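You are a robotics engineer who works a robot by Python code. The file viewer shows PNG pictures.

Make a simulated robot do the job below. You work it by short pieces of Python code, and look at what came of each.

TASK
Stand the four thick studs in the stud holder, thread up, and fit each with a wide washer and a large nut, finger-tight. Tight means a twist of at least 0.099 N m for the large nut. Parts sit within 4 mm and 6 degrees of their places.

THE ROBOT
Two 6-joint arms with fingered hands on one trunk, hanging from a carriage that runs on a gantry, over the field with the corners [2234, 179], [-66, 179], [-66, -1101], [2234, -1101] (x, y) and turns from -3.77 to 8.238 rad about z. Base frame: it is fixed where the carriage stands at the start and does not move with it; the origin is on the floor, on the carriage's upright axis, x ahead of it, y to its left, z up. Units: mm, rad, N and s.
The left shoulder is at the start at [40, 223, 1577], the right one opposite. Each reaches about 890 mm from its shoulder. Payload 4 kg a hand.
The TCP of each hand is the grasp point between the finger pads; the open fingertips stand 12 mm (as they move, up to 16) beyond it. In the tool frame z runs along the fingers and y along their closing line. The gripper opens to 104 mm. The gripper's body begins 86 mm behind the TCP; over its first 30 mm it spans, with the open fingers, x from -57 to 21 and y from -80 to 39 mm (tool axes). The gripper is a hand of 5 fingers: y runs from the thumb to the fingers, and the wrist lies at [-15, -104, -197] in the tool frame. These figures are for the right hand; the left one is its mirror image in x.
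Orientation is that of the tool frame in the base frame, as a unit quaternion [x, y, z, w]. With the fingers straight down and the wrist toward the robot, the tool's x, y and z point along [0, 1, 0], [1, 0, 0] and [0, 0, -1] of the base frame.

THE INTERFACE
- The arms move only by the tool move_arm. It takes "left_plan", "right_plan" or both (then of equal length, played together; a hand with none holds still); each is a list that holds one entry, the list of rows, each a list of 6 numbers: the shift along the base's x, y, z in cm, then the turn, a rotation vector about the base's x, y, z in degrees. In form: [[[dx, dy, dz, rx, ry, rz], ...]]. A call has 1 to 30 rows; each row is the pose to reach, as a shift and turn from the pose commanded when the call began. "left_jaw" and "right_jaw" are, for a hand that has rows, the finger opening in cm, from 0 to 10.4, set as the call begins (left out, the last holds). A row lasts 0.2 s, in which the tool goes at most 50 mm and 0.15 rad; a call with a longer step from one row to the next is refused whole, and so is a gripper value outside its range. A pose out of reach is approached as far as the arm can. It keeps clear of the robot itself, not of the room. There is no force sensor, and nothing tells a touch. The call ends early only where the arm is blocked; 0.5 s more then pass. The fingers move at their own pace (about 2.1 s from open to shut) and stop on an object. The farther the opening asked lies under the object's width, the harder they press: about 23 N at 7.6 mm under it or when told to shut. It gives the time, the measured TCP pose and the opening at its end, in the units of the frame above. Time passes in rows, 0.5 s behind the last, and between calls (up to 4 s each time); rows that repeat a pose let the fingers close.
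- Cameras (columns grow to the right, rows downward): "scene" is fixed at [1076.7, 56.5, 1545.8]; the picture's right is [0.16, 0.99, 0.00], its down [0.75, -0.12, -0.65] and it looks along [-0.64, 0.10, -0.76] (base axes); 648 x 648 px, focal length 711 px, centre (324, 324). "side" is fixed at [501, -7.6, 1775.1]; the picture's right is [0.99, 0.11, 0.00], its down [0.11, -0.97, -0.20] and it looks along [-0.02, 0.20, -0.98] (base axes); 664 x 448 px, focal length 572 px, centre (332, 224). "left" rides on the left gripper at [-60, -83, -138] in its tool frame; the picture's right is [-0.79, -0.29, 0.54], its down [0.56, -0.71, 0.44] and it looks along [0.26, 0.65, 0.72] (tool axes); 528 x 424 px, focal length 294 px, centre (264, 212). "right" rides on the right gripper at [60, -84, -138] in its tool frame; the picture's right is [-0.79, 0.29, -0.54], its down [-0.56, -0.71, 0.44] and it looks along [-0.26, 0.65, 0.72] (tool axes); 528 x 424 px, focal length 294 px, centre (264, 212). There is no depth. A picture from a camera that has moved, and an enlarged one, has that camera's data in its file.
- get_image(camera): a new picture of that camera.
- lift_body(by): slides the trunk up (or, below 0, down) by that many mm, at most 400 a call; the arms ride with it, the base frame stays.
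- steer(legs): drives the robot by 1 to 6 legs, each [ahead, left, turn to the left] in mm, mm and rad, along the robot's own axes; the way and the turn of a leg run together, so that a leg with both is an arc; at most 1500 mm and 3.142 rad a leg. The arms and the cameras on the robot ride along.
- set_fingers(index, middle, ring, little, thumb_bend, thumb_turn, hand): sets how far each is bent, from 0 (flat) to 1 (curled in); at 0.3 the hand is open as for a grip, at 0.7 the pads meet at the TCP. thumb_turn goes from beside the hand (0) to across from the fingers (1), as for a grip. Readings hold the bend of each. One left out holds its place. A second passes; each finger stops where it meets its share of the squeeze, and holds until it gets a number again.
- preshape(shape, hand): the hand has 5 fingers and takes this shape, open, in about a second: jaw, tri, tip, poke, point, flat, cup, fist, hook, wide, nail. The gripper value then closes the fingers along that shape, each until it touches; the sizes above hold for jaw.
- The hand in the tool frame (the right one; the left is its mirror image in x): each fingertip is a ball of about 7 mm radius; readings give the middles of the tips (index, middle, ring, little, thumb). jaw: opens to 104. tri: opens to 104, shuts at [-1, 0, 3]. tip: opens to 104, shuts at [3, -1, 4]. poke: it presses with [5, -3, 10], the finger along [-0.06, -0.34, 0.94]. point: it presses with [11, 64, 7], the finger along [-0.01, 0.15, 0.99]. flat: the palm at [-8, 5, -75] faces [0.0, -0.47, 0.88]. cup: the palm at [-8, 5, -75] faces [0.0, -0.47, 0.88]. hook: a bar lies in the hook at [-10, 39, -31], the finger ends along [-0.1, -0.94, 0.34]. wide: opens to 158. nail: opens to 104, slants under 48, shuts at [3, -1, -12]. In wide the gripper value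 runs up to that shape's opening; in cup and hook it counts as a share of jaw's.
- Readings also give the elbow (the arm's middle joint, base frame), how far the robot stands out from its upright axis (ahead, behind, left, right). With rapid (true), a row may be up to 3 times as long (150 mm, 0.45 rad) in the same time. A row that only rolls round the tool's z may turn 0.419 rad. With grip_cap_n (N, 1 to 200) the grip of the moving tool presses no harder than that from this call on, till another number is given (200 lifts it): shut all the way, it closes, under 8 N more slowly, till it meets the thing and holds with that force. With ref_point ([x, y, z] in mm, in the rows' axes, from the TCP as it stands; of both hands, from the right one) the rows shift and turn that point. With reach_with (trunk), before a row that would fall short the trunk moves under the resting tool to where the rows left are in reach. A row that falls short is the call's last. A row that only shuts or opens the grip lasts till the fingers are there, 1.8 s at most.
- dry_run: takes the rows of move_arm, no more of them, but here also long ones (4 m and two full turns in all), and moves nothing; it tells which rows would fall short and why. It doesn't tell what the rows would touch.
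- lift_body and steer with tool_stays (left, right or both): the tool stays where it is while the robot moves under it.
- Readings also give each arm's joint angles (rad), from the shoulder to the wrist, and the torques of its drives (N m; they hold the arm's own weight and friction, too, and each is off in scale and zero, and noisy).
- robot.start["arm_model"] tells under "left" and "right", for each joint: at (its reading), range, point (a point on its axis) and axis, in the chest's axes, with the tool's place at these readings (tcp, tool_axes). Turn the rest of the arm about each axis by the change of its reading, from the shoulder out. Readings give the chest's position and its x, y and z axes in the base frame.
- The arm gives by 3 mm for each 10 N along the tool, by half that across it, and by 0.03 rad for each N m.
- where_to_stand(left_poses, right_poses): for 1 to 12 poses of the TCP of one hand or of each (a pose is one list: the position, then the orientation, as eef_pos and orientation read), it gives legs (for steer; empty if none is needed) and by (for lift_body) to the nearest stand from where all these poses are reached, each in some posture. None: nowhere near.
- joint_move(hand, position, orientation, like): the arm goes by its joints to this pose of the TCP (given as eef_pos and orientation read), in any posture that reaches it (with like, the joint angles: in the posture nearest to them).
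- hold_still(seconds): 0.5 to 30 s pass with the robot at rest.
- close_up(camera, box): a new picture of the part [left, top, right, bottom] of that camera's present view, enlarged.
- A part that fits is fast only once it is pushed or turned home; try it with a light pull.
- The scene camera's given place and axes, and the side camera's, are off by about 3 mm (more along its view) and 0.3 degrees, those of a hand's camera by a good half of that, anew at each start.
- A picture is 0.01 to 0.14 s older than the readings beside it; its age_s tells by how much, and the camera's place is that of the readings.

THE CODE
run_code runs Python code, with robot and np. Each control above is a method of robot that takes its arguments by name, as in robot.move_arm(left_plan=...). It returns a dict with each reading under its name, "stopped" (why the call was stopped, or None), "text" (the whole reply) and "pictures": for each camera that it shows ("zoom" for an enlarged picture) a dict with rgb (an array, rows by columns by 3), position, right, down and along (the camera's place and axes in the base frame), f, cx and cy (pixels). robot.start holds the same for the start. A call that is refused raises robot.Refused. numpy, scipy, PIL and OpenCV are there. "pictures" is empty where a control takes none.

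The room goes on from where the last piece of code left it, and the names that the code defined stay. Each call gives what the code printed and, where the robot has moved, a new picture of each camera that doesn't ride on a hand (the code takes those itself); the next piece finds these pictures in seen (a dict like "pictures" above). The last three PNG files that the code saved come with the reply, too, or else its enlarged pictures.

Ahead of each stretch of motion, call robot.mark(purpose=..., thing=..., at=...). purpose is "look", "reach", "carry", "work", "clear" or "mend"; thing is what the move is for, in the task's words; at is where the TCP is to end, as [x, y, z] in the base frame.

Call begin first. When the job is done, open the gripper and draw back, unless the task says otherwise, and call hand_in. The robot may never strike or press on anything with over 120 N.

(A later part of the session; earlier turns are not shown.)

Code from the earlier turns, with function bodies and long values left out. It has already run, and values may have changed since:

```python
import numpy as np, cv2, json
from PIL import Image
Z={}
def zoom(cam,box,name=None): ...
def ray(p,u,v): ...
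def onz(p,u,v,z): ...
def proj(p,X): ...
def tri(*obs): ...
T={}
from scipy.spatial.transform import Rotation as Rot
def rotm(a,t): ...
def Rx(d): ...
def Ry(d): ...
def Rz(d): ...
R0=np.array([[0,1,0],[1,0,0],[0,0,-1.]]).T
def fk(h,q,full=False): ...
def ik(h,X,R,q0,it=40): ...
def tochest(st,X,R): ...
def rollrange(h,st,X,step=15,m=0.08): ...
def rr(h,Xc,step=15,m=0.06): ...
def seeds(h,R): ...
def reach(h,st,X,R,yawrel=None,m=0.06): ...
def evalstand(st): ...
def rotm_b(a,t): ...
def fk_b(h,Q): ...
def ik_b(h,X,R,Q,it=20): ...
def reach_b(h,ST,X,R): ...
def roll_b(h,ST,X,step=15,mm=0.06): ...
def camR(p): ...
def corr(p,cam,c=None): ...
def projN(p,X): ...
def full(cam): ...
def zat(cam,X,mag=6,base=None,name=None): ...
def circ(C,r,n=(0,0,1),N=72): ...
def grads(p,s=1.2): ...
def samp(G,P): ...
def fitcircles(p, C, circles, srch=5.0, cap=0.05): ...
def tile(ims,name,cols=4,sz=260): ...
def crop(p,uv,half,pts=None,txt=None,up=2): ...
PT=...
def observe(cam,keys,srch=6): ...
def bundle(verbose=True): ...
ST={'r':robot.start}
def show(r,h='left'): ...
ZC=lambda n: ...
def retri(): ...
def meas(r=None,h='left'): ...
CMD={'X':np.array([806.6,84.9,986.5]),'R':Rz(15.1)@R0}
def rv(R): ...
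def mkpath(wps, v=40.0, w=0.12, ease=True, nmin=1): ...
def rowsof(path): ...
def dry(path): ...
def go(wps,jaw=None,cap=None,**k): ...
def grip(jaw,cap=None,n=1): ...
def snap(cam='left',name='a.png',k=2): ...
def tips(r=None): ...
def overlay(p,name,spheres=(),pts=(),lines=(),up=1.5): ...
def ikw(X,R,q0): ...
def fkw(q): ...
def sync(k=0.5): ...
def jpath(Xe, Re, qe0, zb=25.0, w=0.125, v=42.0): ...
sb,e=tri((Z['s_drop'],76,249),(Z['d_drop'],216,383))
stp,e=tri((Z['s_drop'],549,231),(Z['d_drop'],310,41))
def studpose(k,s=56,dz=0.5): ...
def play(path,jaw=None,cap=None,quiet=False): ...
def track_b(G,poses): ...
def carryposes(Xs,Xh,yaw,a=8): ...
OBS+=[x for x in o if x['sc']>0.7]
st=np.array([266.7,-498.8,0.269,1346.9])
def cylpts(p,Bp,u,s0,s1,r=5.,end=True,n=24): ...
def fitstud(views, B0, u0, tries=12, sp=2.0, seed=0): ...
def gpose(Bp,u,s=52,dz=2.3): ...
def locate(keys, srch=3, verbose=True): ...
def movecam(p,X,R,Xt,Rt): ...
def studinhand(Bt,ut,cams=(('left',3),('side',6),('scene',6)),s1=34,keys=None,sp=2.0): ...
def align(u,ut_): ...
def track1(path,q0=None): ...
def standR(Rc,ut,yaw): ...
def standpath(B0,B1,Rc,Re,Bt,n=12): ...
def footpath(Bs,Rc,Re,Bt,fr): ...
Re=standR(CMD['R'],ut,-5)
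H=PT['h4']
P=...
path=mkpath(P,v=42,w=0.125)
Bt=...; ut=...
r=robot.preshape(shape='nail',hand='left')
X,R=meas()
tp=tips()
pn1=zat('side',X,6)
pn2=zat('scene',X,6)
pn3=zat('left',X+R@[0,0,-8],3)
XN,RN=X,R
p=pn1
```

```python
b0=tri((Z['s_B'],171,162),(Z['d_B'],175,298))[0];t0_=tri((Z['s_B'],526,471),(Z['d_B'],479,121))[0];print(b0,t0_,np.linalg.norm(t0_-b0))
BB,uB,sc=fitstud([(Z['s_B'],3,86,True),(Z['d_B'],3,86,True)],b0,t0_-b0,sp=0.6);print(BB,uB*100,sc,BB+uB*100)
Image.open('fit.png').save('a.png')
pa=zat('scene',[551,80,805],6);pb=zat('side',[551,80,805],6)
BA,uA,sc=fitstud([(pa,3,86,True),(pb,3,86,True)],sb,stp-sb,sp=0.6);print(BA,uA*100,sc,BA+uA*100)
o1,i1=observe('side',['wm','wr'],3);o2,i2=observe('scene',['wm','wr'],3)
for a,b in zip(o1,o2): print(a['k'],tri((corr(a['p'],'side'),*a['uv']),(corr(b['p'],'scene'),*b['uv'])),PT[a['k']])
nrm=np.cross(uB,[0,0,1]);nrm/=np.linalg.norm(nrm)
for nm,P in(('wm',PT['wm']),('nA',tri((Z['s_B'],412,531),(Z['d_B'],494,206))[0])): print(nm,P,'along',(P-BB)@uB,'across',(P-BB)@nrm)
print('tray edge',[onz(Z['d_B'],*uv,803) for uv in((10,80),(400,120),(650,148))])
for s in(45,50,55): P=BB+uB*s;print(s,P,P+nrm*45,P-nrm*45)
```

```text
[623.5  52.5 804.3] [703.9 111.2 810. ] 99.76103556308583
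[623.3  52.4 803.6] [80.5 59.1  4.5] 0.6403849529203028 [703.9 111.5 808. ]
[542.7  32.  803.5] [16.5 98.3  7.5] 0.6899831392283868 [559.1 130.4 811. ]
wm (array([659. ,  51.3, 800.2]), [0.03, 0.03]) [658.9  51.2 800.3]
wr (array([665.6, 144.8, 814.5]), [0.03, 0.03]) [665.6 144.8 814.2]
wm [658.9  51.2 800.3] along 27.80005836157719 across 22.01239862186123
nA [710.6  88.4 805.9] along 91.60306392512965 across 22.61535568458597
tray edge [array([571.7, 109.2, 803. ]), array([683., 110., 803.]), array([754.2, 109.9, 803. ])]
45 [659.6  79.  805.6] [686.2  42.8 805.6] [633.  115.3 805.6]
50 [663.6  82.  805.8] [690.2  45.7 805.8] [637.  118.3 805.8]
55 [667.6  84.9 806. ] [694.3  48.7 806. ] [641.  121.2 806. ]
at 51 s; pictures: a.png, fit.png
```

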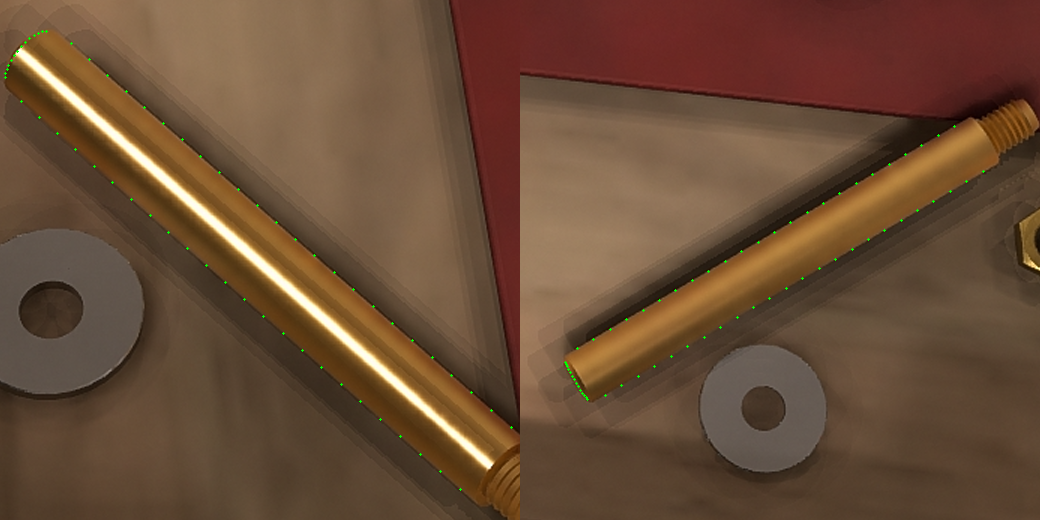

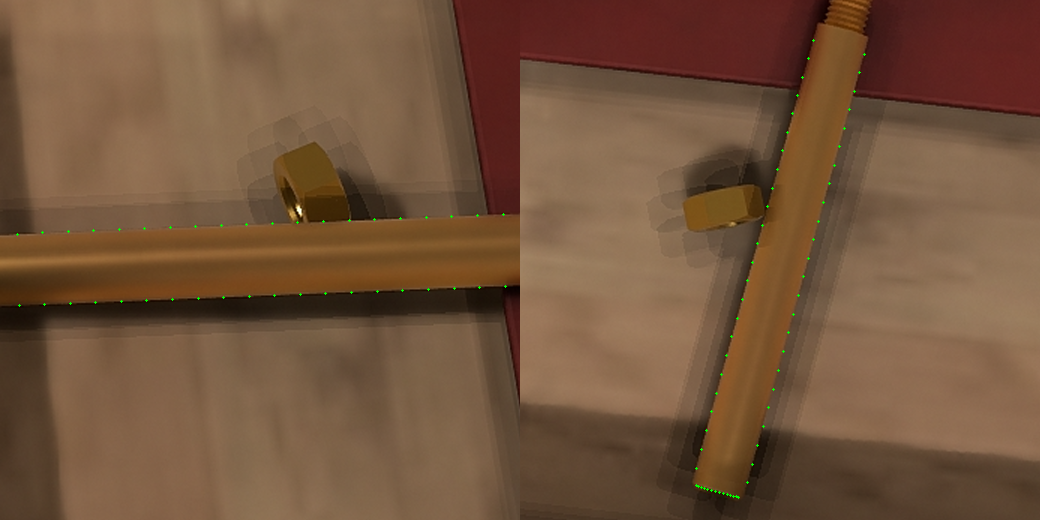

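```python
ZT=798.4
PN=np.array([-3.5,-0.5,-8.0])   # where a stud's axis should lie in the nail pinch
def nailstud(Bp,u,s,skew=10):
    R=Rz(np.degrees(np.arctan2(-u[0],u[1]))+skew)@R0
    return Bp+u*s-R@PN,R
Xg,Rs=nailstud(BB,uB,51);print(Xg)
app=mkpath([(CMD['X']+[-5,15,15],Rot.from_rotvec(0.15*rv(Rs@CMD['R'].T)).as_matrix()@CMD['R']),(Xg+[0,0,55],Rs),(Xg+[0,0,28],Rs)])
m,Q=track1(app+[(Xg,Rs)]);print(len(app),m);print(np.round(Q[:,[1,4,5,6]].T,2).tolist())
Bt=Rs.T@(BB-Xg);ut=Rs.T@uB
for yaw in(-30,-20,-10,0,10):
    Re=standR(Rs,ut,yaw);H=PT['h4']
    P=footpath([BB+[0,0,20],BB+[10,-2,45],(H[0]-40,H[1]+35,856),(H[0]-8,H[1]+8,852),(H[0],H[1],841),(H[0],H[1],808)],Rs,Re,Bt,[0,0.2,0.6,0.9,1,1])
    sv=dict(CMD);CMD['X'],CMD['R']=Xg,Rs;pp=mkpath(P);CMD.update(sv)
    m,Q2=track1(pp,Q[-1]);print(yaw,len(pp),round(m,2),np.round(Q2[:,5].max(),2),np.round(Q2[-1],2).tolist())
```

```text
[667.2  84.8 797.8]
14 0.21910390248738068
[[0.02, 0.04, 0.07, 0.14, 0.21, 0.3, 0.37, 0.44, 0.5, 0.53, 0.55, 0.55, 0.53, 0.51, 0.47], [-1.3, -0.91, -0.57, -0.29, -0.05, 0.16, 0.37, 0.56, 0.74, 0.89, 1.0, 1.07, 1.07, 1.05, 1.01], [-0.56, -0.57, -0.63, -0.71, -0.79, -0.87, -0.93, -1.0, -1.07, -1.15, -1.25, -1.36, -1.42, -1.38, -1.27], [0.45, 0.07, -0.22, -0.41, -0.54, -0.63, -0.71, -0.8, -0.9, -1.01, -1.13, -1.27, -1.42, -1.49, -1.72]]
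-30 16 -1.38 -0.64 [0.97, 0.28, 0.0, -0.84, 3.06, -1.51, -4.38]
-20 16 -1.45 -0.57 [0.97, 0.21, 0.0, -0.86, 3.29, -1.51, -4.45]
-10 17 -1.52 -0.5 [0.97, 0.13, 0.0, -0.85, 3.53, -1.49, -4.52]
0 17 -1.61 -0.43 [0.95, 0.07, 0.0, -0.78, 3.76, -1.48, -4.61]
10 18 -1.73 -0.37 [0.92, 0.01, 0.0, -0.66, 3.98, -1.46, -4.74]
at 51 s; pictures: none, as the robot has not moved
```

```python
print(np.round(Q[-3:],2).tolist())
qg=Q[-1]
def carryplan(Xg,Rs,Bt,ut,H,yaw,mid=None,lift=(8,18)):
    # raise the thread end about the pinch line while turning the heading
    Re=standR(Rs,ut,yaw);R90=align(Rs@ut,[0,0,1]);w=rv(R90);dy=rv(Re@(R90@Rs).T)[2];B0=Xg+Rs@Bt
    P=[(Xg+[0,0,l],Rs) for l in lift];A=B0+[0,0,lift[-1]];E=np.array([H[0],H[1],H[2]+7])
    for s in np.linspace(0,1,13)[1:]:
        R=rotm([0,0,1],dy*min(1,s*1.1))@Rot.from_rotvec(w*min(1,s*1.1)).as_matrix()@Rs
        f=s*s*(3-2*s);b=A+f*(E-A);b[2]=A[2]+(E[2]-A[2])*s+(855-(A[2]+E[2])/2)*np.sin(np.pi*s**0.9)
        P.append((b-R@Bt,R))
    return P,Re
st0=st.copy()
for dz in(0,-40,-80):
    st=st0+[0,0,0,dz]
    q0=ikw(Xg,Rs,qg)[0]
    for yaw in(-20,-10,0):
        P,Re=carryplan(Xg,Rs,Bt,ut,PT['h4'],yaw);m,Q2=track1(P+[(P[-1][0]-[0,0,34],Re)],q0)
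        print(dz,yaw,round(m,2),'J4',np.round(Q2[::2,3],2).tolist(),'J6 max',round(Q2[:,5].max(),2),'J2 min',round(Q2[:,1].min(),2))
st=st0.copy()
```

```text
[[0.59, 0.53, 0.0, 0.88, 1.07, -1.42, -1.42], [0.63, 0.51, 0.0, 0.76, 1.05, -1.38, -1.49], [0.82, 0.47, 0.0, 0.36, 1.01, -1.27, -1.72]]
0 -20 -1.45 J4 [0.15, -0.37, -0.77, -1.02, -1.17, -1.18, -1.04, -0.86] J6 max -0.7 J2 min 0.21
0 -10 -1.52 J4 [0.15, -0.38, -0.79, -1.06, -1.22, -1.21, -1.03, -0.84] J6 max -0.67 J2 min 0.13
0 0 -1.61 J4 [0.15, -0.39, -0.81, -1.1, -1.26, -1.22, -0.98, -0.78] J6 max -0.64 J2 min 0.07
-40 -20 -1.46 J4 [-0.18, -0.53, -0.88, -1.12, -1.29, -1.31, -1.2, -1.05] J6 max -0.65 J2 min 0.23
-40 -10 -1.5 J4 [-0.18, -0.53, -0.9, -1.16, -1.33, -1.34, -1.2, -1.04] J6 max -0.62 J2 min 0.15
-40 0 -1.57 J4 [-0.18, -0.54, -0.92, -1.2, -1.37, -1.35, -1.15, -0.99] J6 max -0.59 J2 min 0.07
-80 -20 -1.48 J4 [-0.37, -0.65, -0.98, -1.21, -1.38, -1.43, -1.34, -1.21] J6 max -0.6 J2 min 0.25
-80 -10 -1.5 J4 [-0.37, -0.66, -1.0, -1.25, -1.43, -1.46, -1.34, -1.2] J6 max -0.56 J2 min 0.17
-80 0 -1.55 J4 [-0.37, -0.67, -1.02, -1.29, -1.47, -1.47, -1.3, -1.16] J6 max -0.53 J2 min 0.08
at 51 s; pictures: none, as the robot has not moved
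```

```python
def studjobs():
    J=[]
    for nm,B_,u_,s,hk in(('B',BB,uB,51,'h4'),('A',BA,uA,55,'h3'),('s2',T['s2b'],np.array([0,1.,0]),51,'h2'),('s1',T['s1b'],np.array([0,1.,0]),51,'h1')):
        X_,R_=nailstud(B_,u_,s);J.append((nm,X_,R_,R_.T@(B_-X_),R_.T@u_,PT[hk]))
    return J
for d in((0,0,-50),(0,0,-90),(0,0,-130),(0,40,-50),(30,30,-30)):
    st=st0+[d[0],d[1],0,d[2]];out=[]
    for nm,X_,R_,b_,u_,H in studjobs():
        q0,e,mar=ikw(X_,R_,[0.3,0.6,0,1.1,1.1,-1.1,-1.1]);best=[]
        for yaw in(-20,-10,0):
            P,Re=carryplan(X_,R_,b_,u_,H,yaw);m,Q2=track1(P+[(P[-1][0]-[0,0,34],Re)],q0);best.append(round(m,2))
        out.append((nm,round(q0[3],2),best))
    print(d,out)
st=st0.copy()
```

```text
(0, 0, -50) [('B', np.float64(0.9), [np.float64(0.06), np.float64(0.2), np.float64(0.23)]), ('A', np.float64(1.69), [np.float64(0.22), np.float64(0.35), np.float64(0.26)]), ('s2', np.float64(1.52), [np.float64(0.31), np.float64(0.35), np.float64(0.33)]), ('s1', np.float64(1.58), [-1, -1, -1])]
(0, 0, -90) [('B', np.float64(1.08), [np.float64(0.12), np.float64(0.27), np.float64(0.21)]), ('A', np.float64(1.79), [np.float64(0.23), np.float64(0.32), np.float64(0.24)]), ('s2', np.float64(1.63), [-1, -1, -1]), ('s1', np.float64(1.51), [-1, np.float64(-2.32), np.float64(-1.85)])]
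(0, 0, -130) [('B', np.float64(1.21), [np.float64(0.17), np.float64(0.27), np.float64(0.19)]), ('A', np.float64(1.89), [np.float64(-0.45), np.float64(-0.44), np.float64(-0.41)]), ('s2', np.float64(1.7), [-1, -1, -1]), ('s1', np.float64(1.53), [np.float64(-1.67), np.float64(-2.36), np.float64(-1.69)])]
(0, 40, -50) [('B', np.float64(1.15), [np.float64(0.07), np.float64(0.21), np.float64(0.14)]), ('A', np.float64(1.8), [np.float64(0.21), np.float64(0.23), np.float64(0.16)]), ('s2', np.float64(1.67), [np.float64(0.29), np.float64(0.33), np.float64(0.23)]), ('s1', np.float64(1.72), [-1, -1, -1])]
(30, 30, -30) [('B', np.float64(1.15), [np.float64(-0.09), np.float64(0.2), np.float64(0.19)]), ('A', np.float64(1.77), [np.float64(0.22), np.float64(0.32), np.float64(0.22)]), ('s2', np.float64(1.62), [np.float64(0.21), np.float64(0.21), np.float64(0.21)]), ('s1', np.float64(1.66), [-1, -1, -1])]
at 51 s; pictures: none, as the robot has not moved
```

```python
robot.mark(purpose='mend',thing='thick stud',at=Xg.tolist())
app=mkpath([(CMD['X']+[-4,12,14],Rot.from_rotvec(0.2*rv(Rs@CMD['R'].T)).as_matrix()@CMD['R']),(Xg+[0,0,85],Rs)])
print(track1(app)[0])
play(app,jaw=18,cap=5)
z0=ST['r']['chest position'][2]
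r=robot.lift_body(by=-50);show(r);st[3]=r['chest position'][2];print(st,z0)
CMD['X']=CMD['X']+[0,0,st[3]-z0]
Xt,Rt,o=locate(['wm','wr','h3','h4']);print(Xt-CMD['X'],np.degrees(rv(Rt@CMD['R'].T)),ST['r']['left_fingertips'])
snap()
```

```text
0.21545896345979815
t 54.4 pos [665.5  85.8 880.4] err [-1.7  1.  -2.4] rot err [-0.06, -0.15, -0.12] w 17.5 J [0.534, 0.574, 0.0, 1.059, 1.112, -1.482, -1.302] chest z 1346.9
t 55.6 stop None pos [666.6, 85.3, 830.8] q [0.92, 0.393, 0.001, 0.0] w 17.5 J [0.536, 0.572, 0.0, 1.051, 1.107, -1.478, -1.307]
[ 266.7 -498.8    0.3 1297.9] 1346.9
located with ['wm', 'wr', 'h3', 'h4'] shift [-1.1  1.2  0.2] turn [-0.02, -0.0, 0.04] cost 2.6
[-1.7  1.7 -2.9] [ 0.  -0.1  0. ] [[-6.8, 16.4, -12.0], [10.7, -4.2, -47.1], [25.9, -6.4, -54.1], [41.6, -9.9, -61.7], [-0.9, -16.7, -11.9]]
at 56 s; pictures: scene, side, a.png
```

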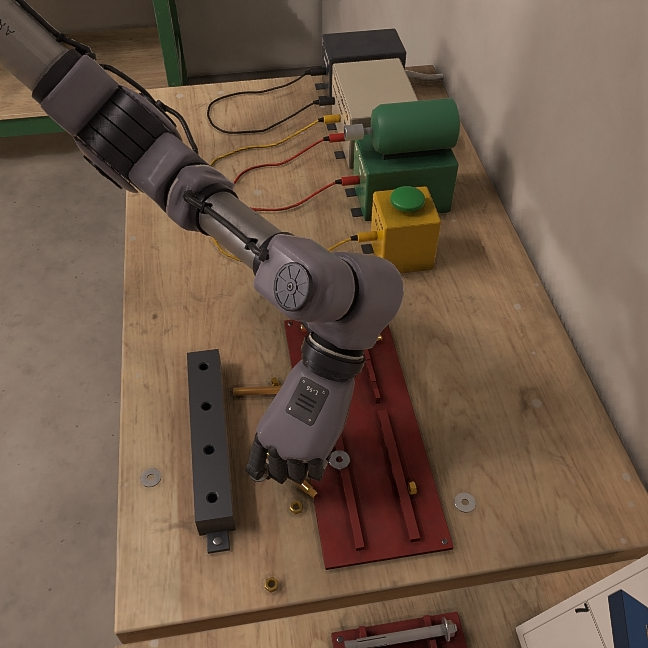

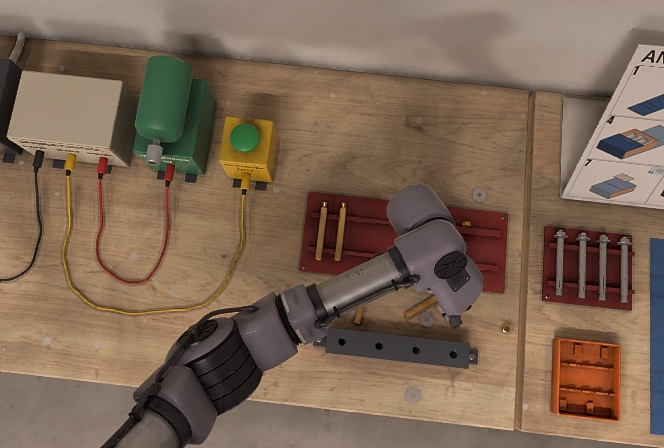

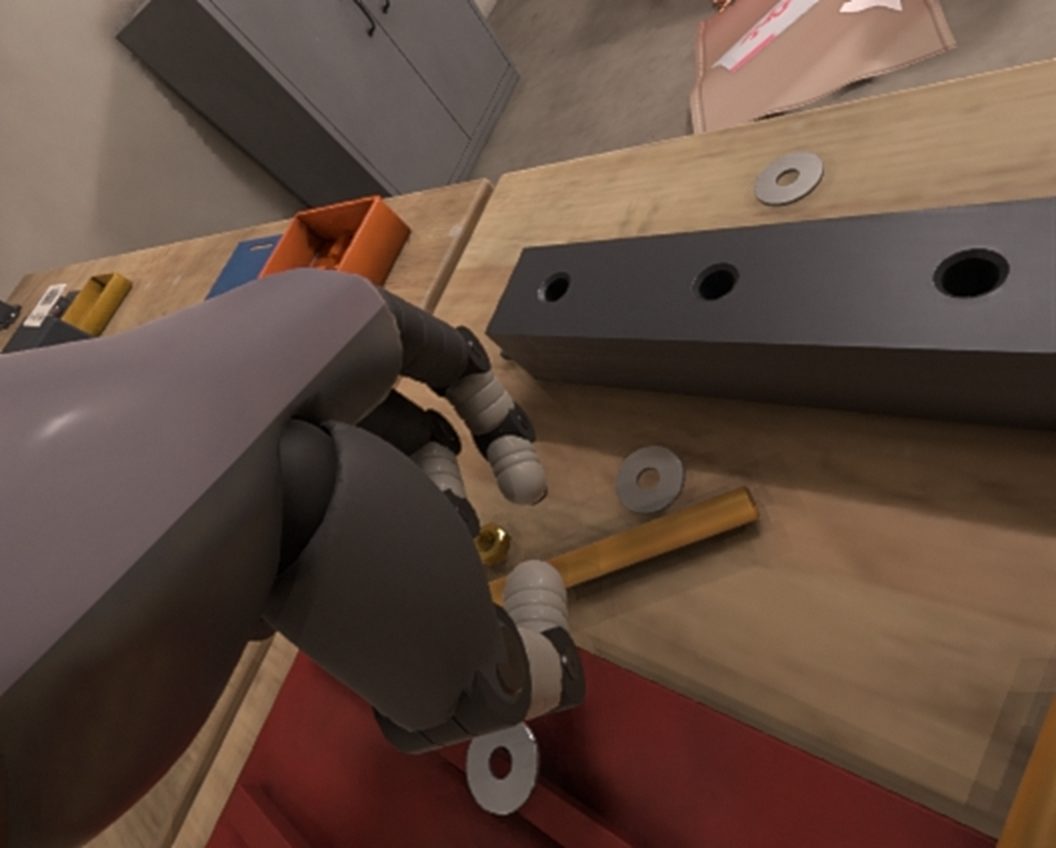

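```python
o,ims=observe('left',['h2','h3','h4','wm','wr','wo'],4);print([(x['k'],round(x['sc'],2)) for x in o])
OBS+=[x for x in o if x['sc']>0.72];bundle();retri()
def refit(B_,u_,imgs=None):
    pa=zat('scene',B_+u_*50,6);pb=zat('side',B_+u_*50,6)
    return fitstud([(pa,3,86,True),(pb,3,86,True)],B_,u_,sp=0.6)[:2]
BB,uB,sc=fitstud([(corr(Z['s_B']['raw'],'scene'),3,86,True),(corr(Z['d_B']['raw'],'side'),3,86,True)],BB,uB,sp=0.6);print(BB,uB*100)
Xt,Rt,o=locate(['h2','h3','h4','wm','wr','wo'])
def setcmd(Xt,Rt,k=1.):
    CMD['X']=CMD['X']+k*(Xt-CMD['X']);CMD['R']=Rot.from_rotvec(k*rv(Rt@CMD['R'].T)).as_matrix()@CMD['R']
setcmd(Xt,Rt)
Xg,Rs=nailstud(BB,uB,51);print(Xg)
go([(Xg,Rs)],v=11)
Xt,Rt,o=locate(['h2','h3','h4','wm','wo']);print('true - goal',Xt-Xg,'stud in tool',Rt.T@(BB+51*uB-Xt),ST['r']['left_fingertips'])
overlay(zat('left',Xg+Rs@PN,3),'b.png',[(t,7) for t in tips()],[meas()[0]],up=2)
```

```text
[('h2', np.float64(0.95)), ('h3', np.float64(0.82)), ('h4', np.float64(0.85)), ('wm', np.float64(0.8)), ('wr', np.float64(0.88)), ('wo', np.float64(0.78))]
scene [0.23, 0.19, 0.14] [ 1.4 -1.3  4.3]
side [0.03, 0.11, 0.09] [ 1.6 -1.3 -1.6]
left [0.01, -0.22, -0.07] [ 1.2 -0.9  0.7]
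right [-0.15, 0.07, -0.03] [ 0.6  1.9 -1. ]
h1 [519.6  -2.7 834.1] +- [0.8 0.7 1.5]
h2 [579.9  -2.7 834.1] +- [0.8 0.7 1.5]
h3 [640.1  -2.7 834.1] +- [0.9 0.7 1.5]
h4 [700.3  -2.7 834.1] +- [1.  0.7 1.5]
wf [734.3 276.5 799.8] +- [1.2 1.  1.6]
wm [658.7  50.2 799.8] +- [1.  0.7 1.6]
wo [645.2 -74.7 799.8] +- [0.9 0.8 1.6]
wr [665.4 144.  813.7] +- [1.  0.8 1.6]
worst [(0.08, 'side', 2, 'wr'), (0.09, 'left', 8, 'h3'), (0.09, 'left', 10, 'wm'), (0.09, 'side', 2, 'wo'), (0.12, 'left', 8, 'wr')] cost 10.867681413768457
[623.1  51.4 803.2] [80.5 59.2  4.3]
located with ['h2', 'h3', 'h4', 'wm', 'wr', 'wo'] shift [-0.3  0.3  0.1] turn [-0.01, 0.01, 0.01] cost 0.5
[667.   83.7 797.4]
t 56.9 pos [666.8  83.1 797.4] err [-0.2 -0.6  0. ] rot err [0.05, -0.11, -0.05] w 17.5 J [0.574, 0.531, 0.0, 0.902, 1.075, -1.419, -1.407] chest z 1297.9
located with ['h2', 'h3', 'h4', 'wm', 'wo'] shift [ 1.3  0.2 -1.6] turn [0.08, -0.03, -0.04] cost 4.4
true - goal [ 1.2 -0.5 -1.6] stud in tool [-3.9 -1.7 -9.6] [[-6.8, 16.4, -12.0], [10.7, -4.2, -47.1], [25.9, -6.4, -54.1], [41.6, -9.9, -61.7], [-0.9, -16.7, -11.9]]
at 57 s; pictures: scene, side, fit.png, b.png
```

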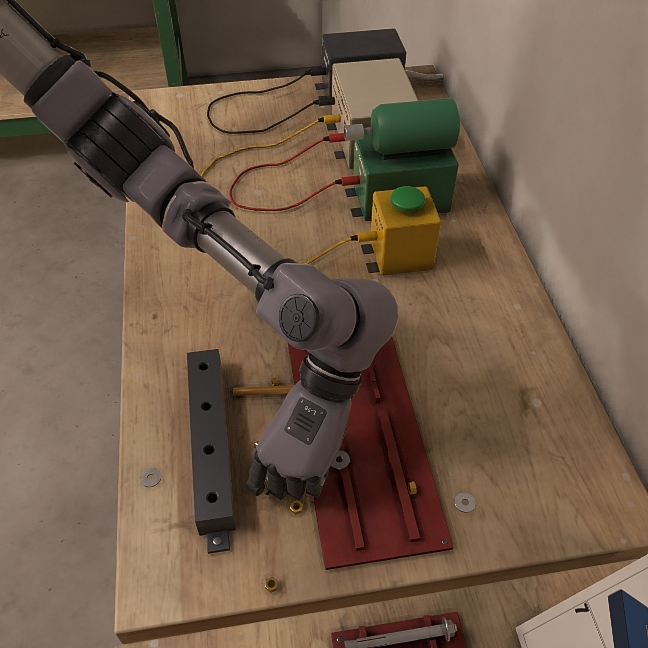

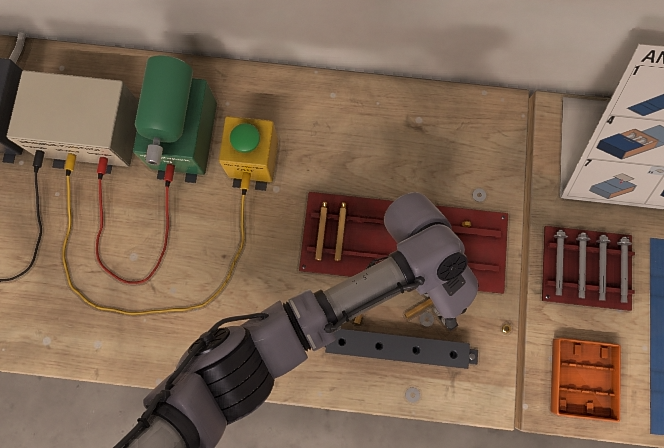

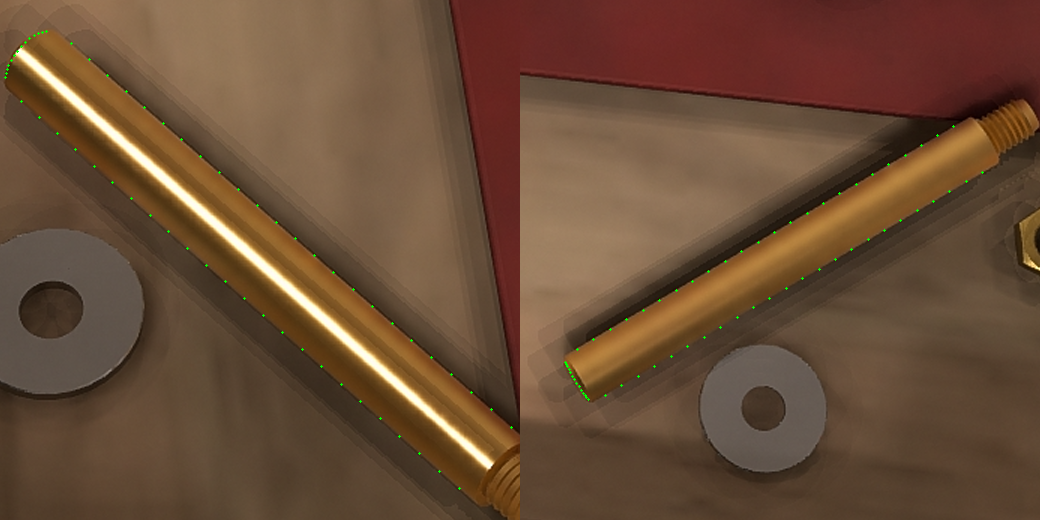

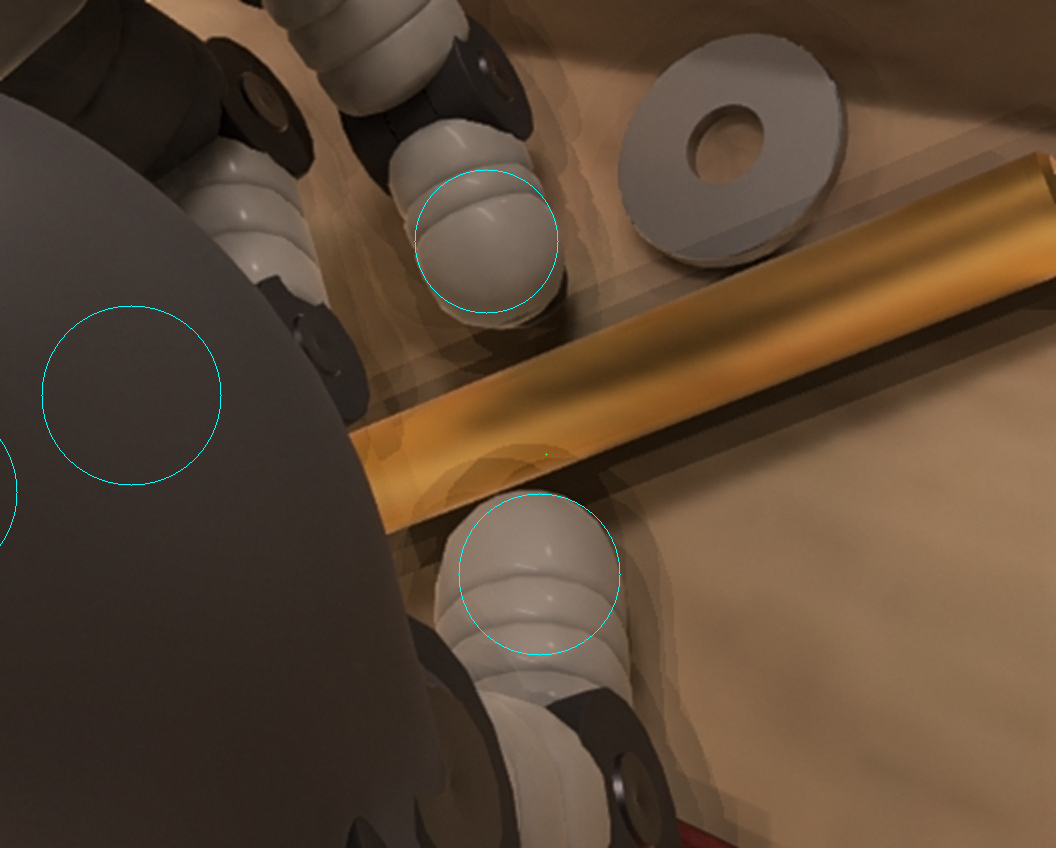

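```python
pa=zat('left',Xg+Rs@PN,2.2)
grip(0,cap=5);print(ST['r']['left_fingertips'])
pb=zat('left',Xg+Rs@PN,2.2)
robot.mark(purpose='carry',thing='thick stud',at=[700,-2,860])
play([(CMD['X']+[0,0,8],Rs),(CMD['X']+[0,0,16],Rs)]);print(ST['r']['left_fingertips'])
pc=zat('left',meas()[0]+Rs@PN,2.2)
Bt=Rt.T@(BB-Xt);ut=Rt.T@uB
Bp,u,Bt,ut=studinhand(Bt,ut,sp=4,keys=['h2','h3','h4','wo'],s1=26)
Image.fromarray(np.hstack([pa['rgb'],pb['rgb'],pc['rgb']])).save('b.png')
```

```text
t 58.2 pos [666.9  83.3 797.5] err [-0.1 -0.4  0.1] rot err [0.05, -0.11, -0.05] w 5.8 J [0.574, 0.531, 0.0, 0.904, 1.075, -1.419, -1.407] chest z 1297.9
[[-6.7, 8.1, -11.1], [9.5, -4.2, -51.7], [26.0, -6.8, -59.3], [41.8, -9.7, -64.9], [0.3, -12.7, -14.4]]
t 59.0 pos [666.2  83.5 814.1] err [-0.8 -0.2  0.7] rot err [0.09, -0.21, -0.05] w 5.8 J [0.543, 0.552, 0.0, 0.998, 1.093, -1.449, -1.346] chest z 1297.9
[[-6.7, 8.1, -11.1], [10.4, -3.1, -56.9], [26.9, -5.5, -64.5], [42.1, -7.8, -69.3], [-0.2, -11.9, -13.1]]
located with ['h2', 'h3', 'h4', 'wo'] shift [ 0.8 -0.1 -0. ] turn [-0.01, -0.04, -0.03] cost 0.9
bottom [619.   55.6 818.1] dir*100 [85.  51.6 11. ] | tool [-53.3 -15.4  -4.3] [ 96.1  25.7 -10.5] at pinch [  0.   -1.2 -10.1] score 0.36
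at 59 s; pictures: scene, side, fit.png, b.png
```

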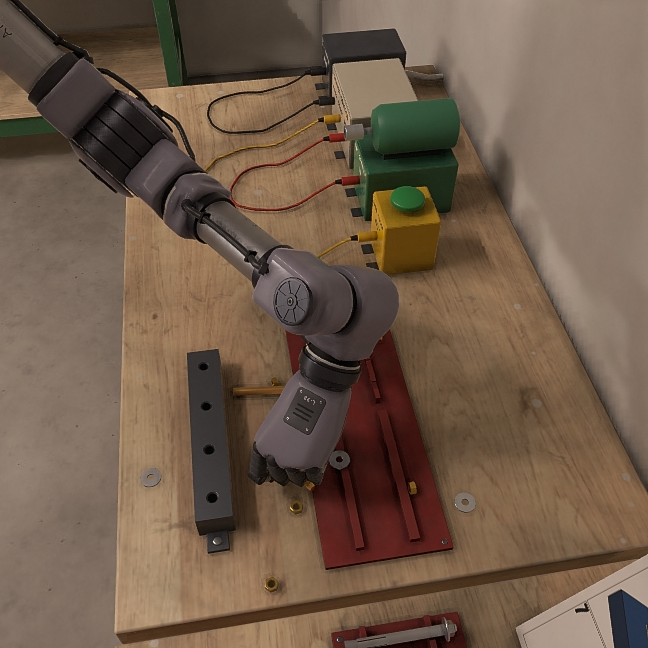

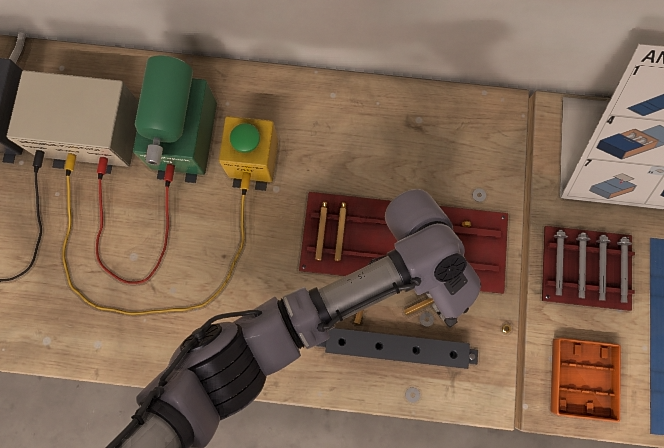

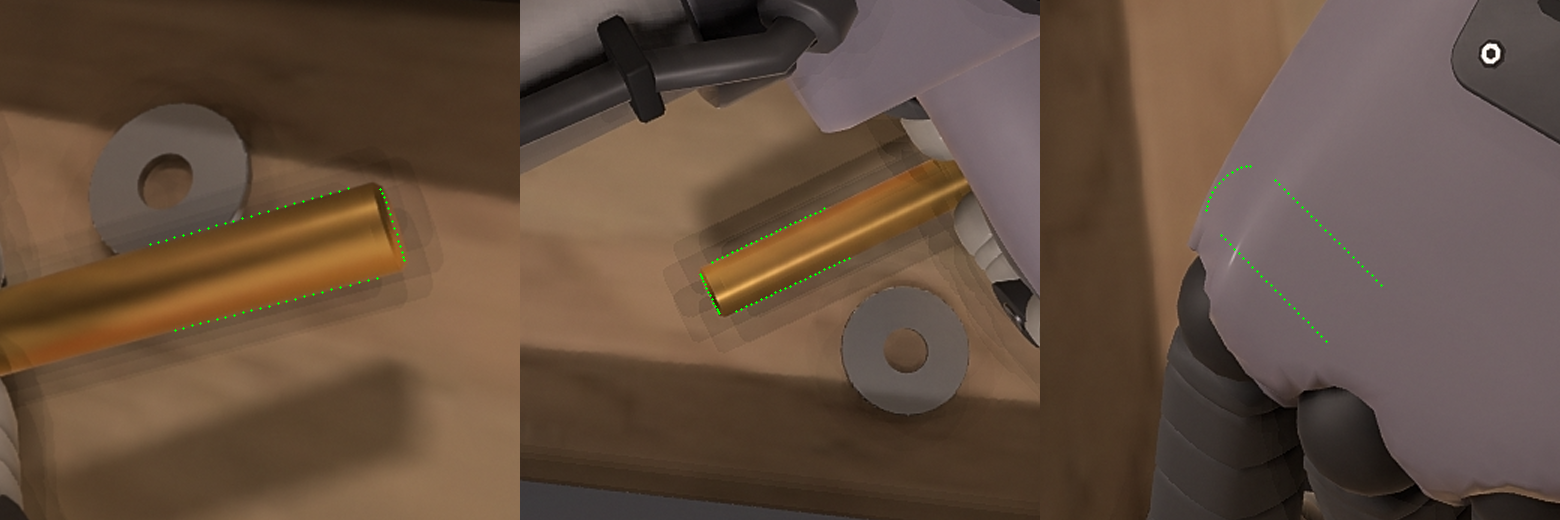

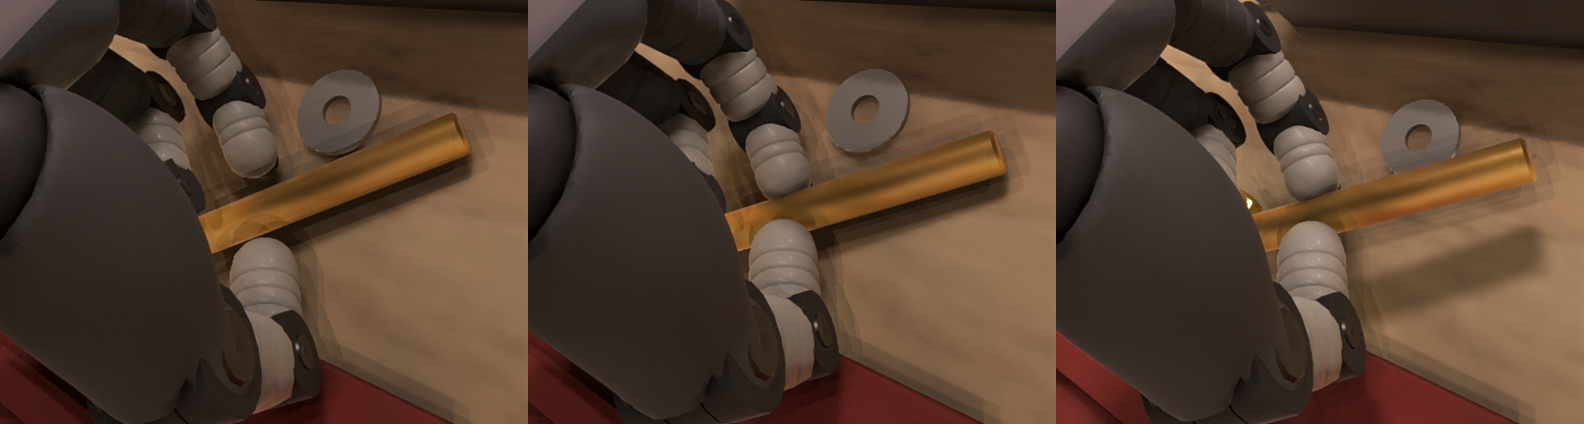

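```python
def carry(H,yaw,Bt,ut,lift=(5,),v=35,w=0.13):
    P,Re=carryplan(CMD['X'],CMD['R'],Bt,ut,H,yaw,lift=lift)
    path=mkpath(P,v=v,w=w);path.append(path[-1]) if False else None
    m=track1(path)[0];print('rows',len(path),'margin',round(m,2));print(np.array([x+R@Bt for x,R in path]).T)
    r=robot.dry_run(left_plan=[rowsof(path+[(path[-1][0]-[0,0,34],Re)])]);print(r['text'][:200])
    if r['text'].startswith('every') and m>0.1:
        play(path);print(ST['r']['left_fingertips']);return True
H=PT['h4']
if carry(H,-3,Bt,ut):
    Bp,u,Bt,ut=studinhand(Bt,ut,cams=(('left',3),('scene',6)),sp=3,keys=['h2','h3','wo'],s1=26)
    print('foot - hole',Bp-H);snap(name='b.png');zat('side',H+[0,0,50],6,name='c')
```

```text
rows 15 margin 0.25
[[619.4 621.1 624.6 629.7 635.8 642.8 650.5 658.5 666.5 674.3 681.5 688.1 693.4 697.5 700.3]
 [ 55.4  54.3  51.8  48.   43.6  38.5  33.2  27.4  21.6  16.   10.8   6.2   2.3  -0.6  -2.7]
 [825.6 832.7 838.6 843.6 847.7 851.  853.4 854.6 854.9 854.4 853.2 851.5 849.  845.9 841.1]]
every row is in reach
left fingertips at the last pose, as now bent (base frame): [[711.0, -6.0, 859.0], [693.0, -48.0, 877.0], [687.0, -54.0, 894.0], [680.0, -56.0, 908.0], [689.0, -5.0, 860.0]]
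t 62.4 pos [700.9   8.2 894. ] err [-1.1  0.8 -1.8] rot err [-0.39, 0.07, -0.05] w 5.3 J [0.042, 0.051, 0.0, 1.272, -1.96, -0.688, 0.777] chest z 1297.9
[[-6.9, 7.3, -12.5], [10.4, -3.1, -56.9], [26.9, -5.5, -64.5], [43.1, -8.3, -68.8], [-0.4, -10.8, -13.1]]
bottom [700.1  -1.1 841.1] dir*100 [ -1.2  -2.2 100. ] | tool [-51.7 -14.1  -3.3] [ 96.   24.5 -13.5] at pinch [  0.   -0.9 -10.6] score 0.52
foot - hole [-0.2  1.6  7. ]
at 62 s; pictures: scene, side, fit.png, b.png, c.png
```

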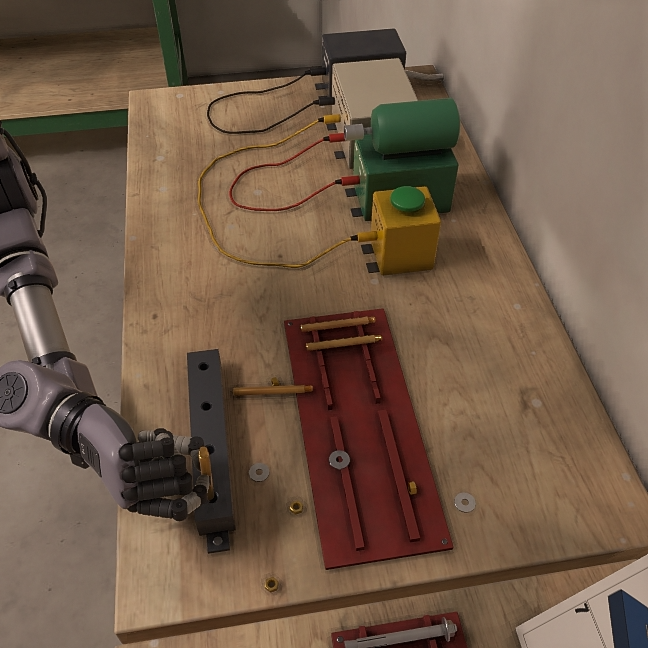

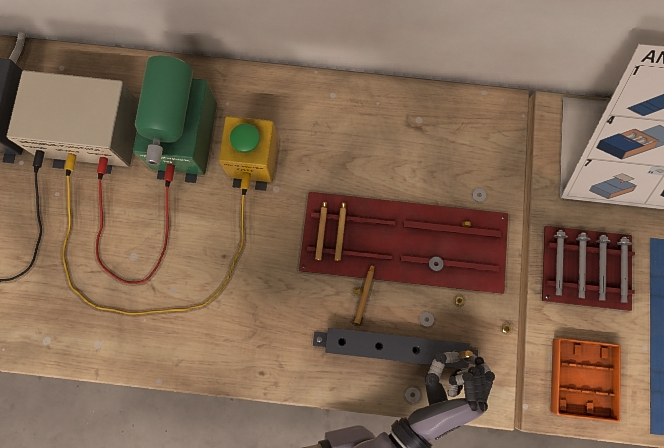

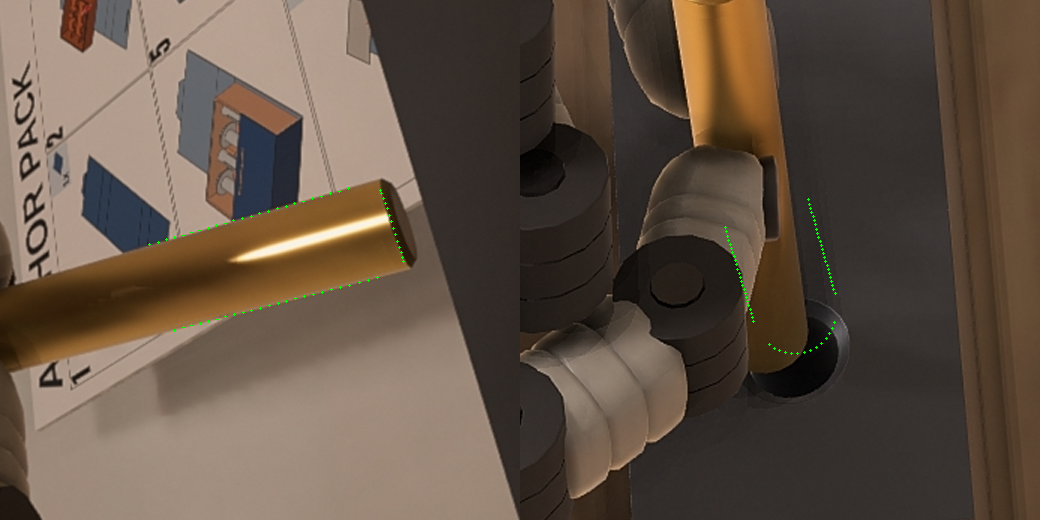

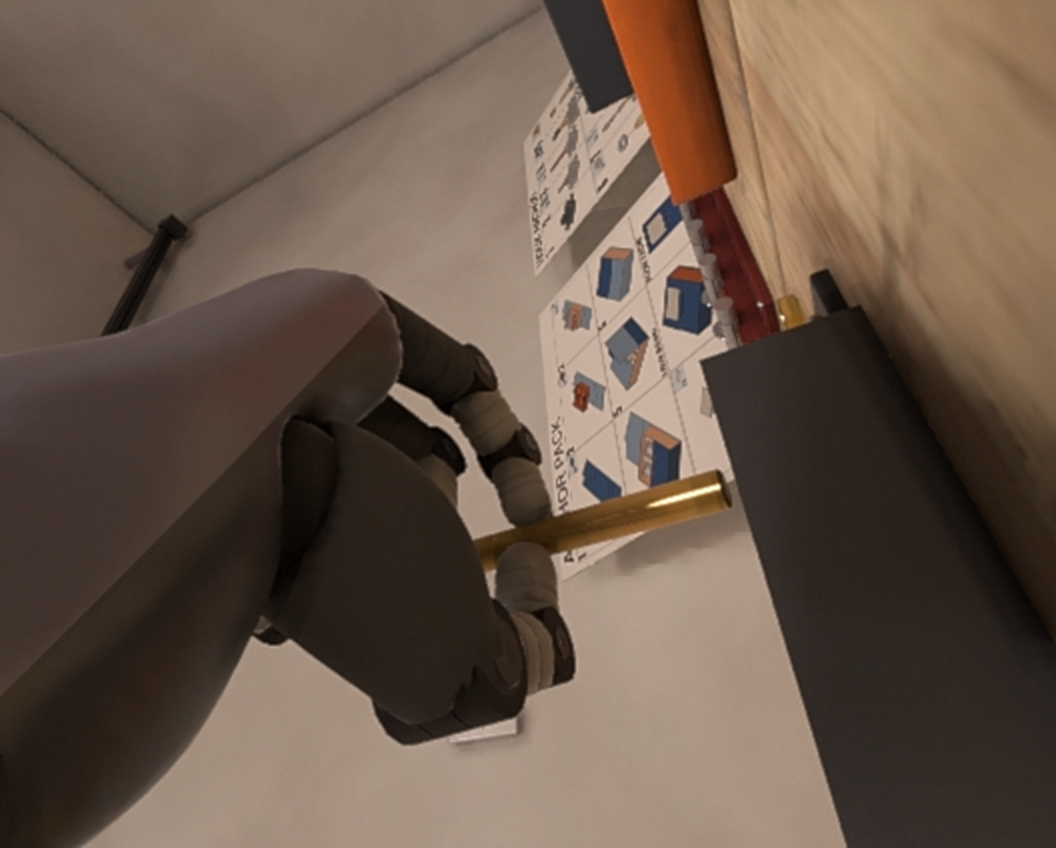

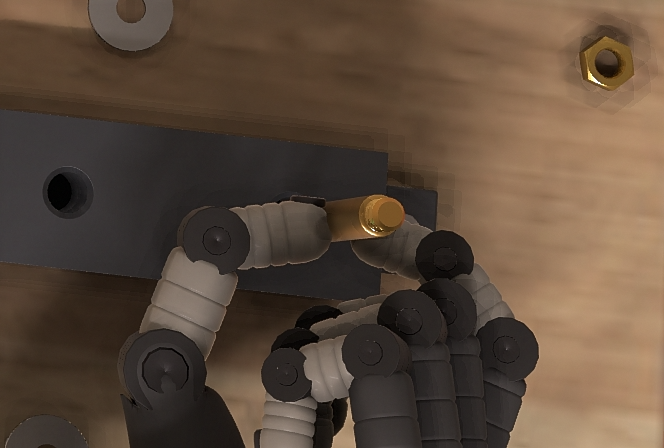

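```python
print({k:T[k].round(1).tolist() for k in('hc_a','hc_b','hc_c','hc_d')})
ps=zat('scene',H+[0,0,55],6,name='s_i');pd=Z['c'];pl=zat('left',H+[0,0,15],2.5,name='l_i')
overlay(ps,'a.png',[],list(circ(H,6.97))+list(circ(H+[0,0,107],3.2)),[(H,H+[0,0,107])])
overlay(pd,'b.png',[],list(circ(H,6.97))+list(circ(H+[0,0,107],3.2)),[(H,H+[0,0,107])])
A_,C_,D_=T['hc_a'],T['hc_c'],T['hc_d']
overlay(pl,'c.png',[],list(circ(H,6.97)),[(H,H+[0,0,107]),(A_,C_),(C_,C_-[0,0,36.3]),(C_,D_)],up=2)
```

```text
{'hc_a': [494.8, -22.4, 833.9], 'hc_b': [494.5, 17.4, 833.5], 'hc_c': [725.3, -22.5, 834.1], 'hc_d': [725.4, 17.4, 833.8]}
at 62 s; pictures: a.png, b.png, c.png
```

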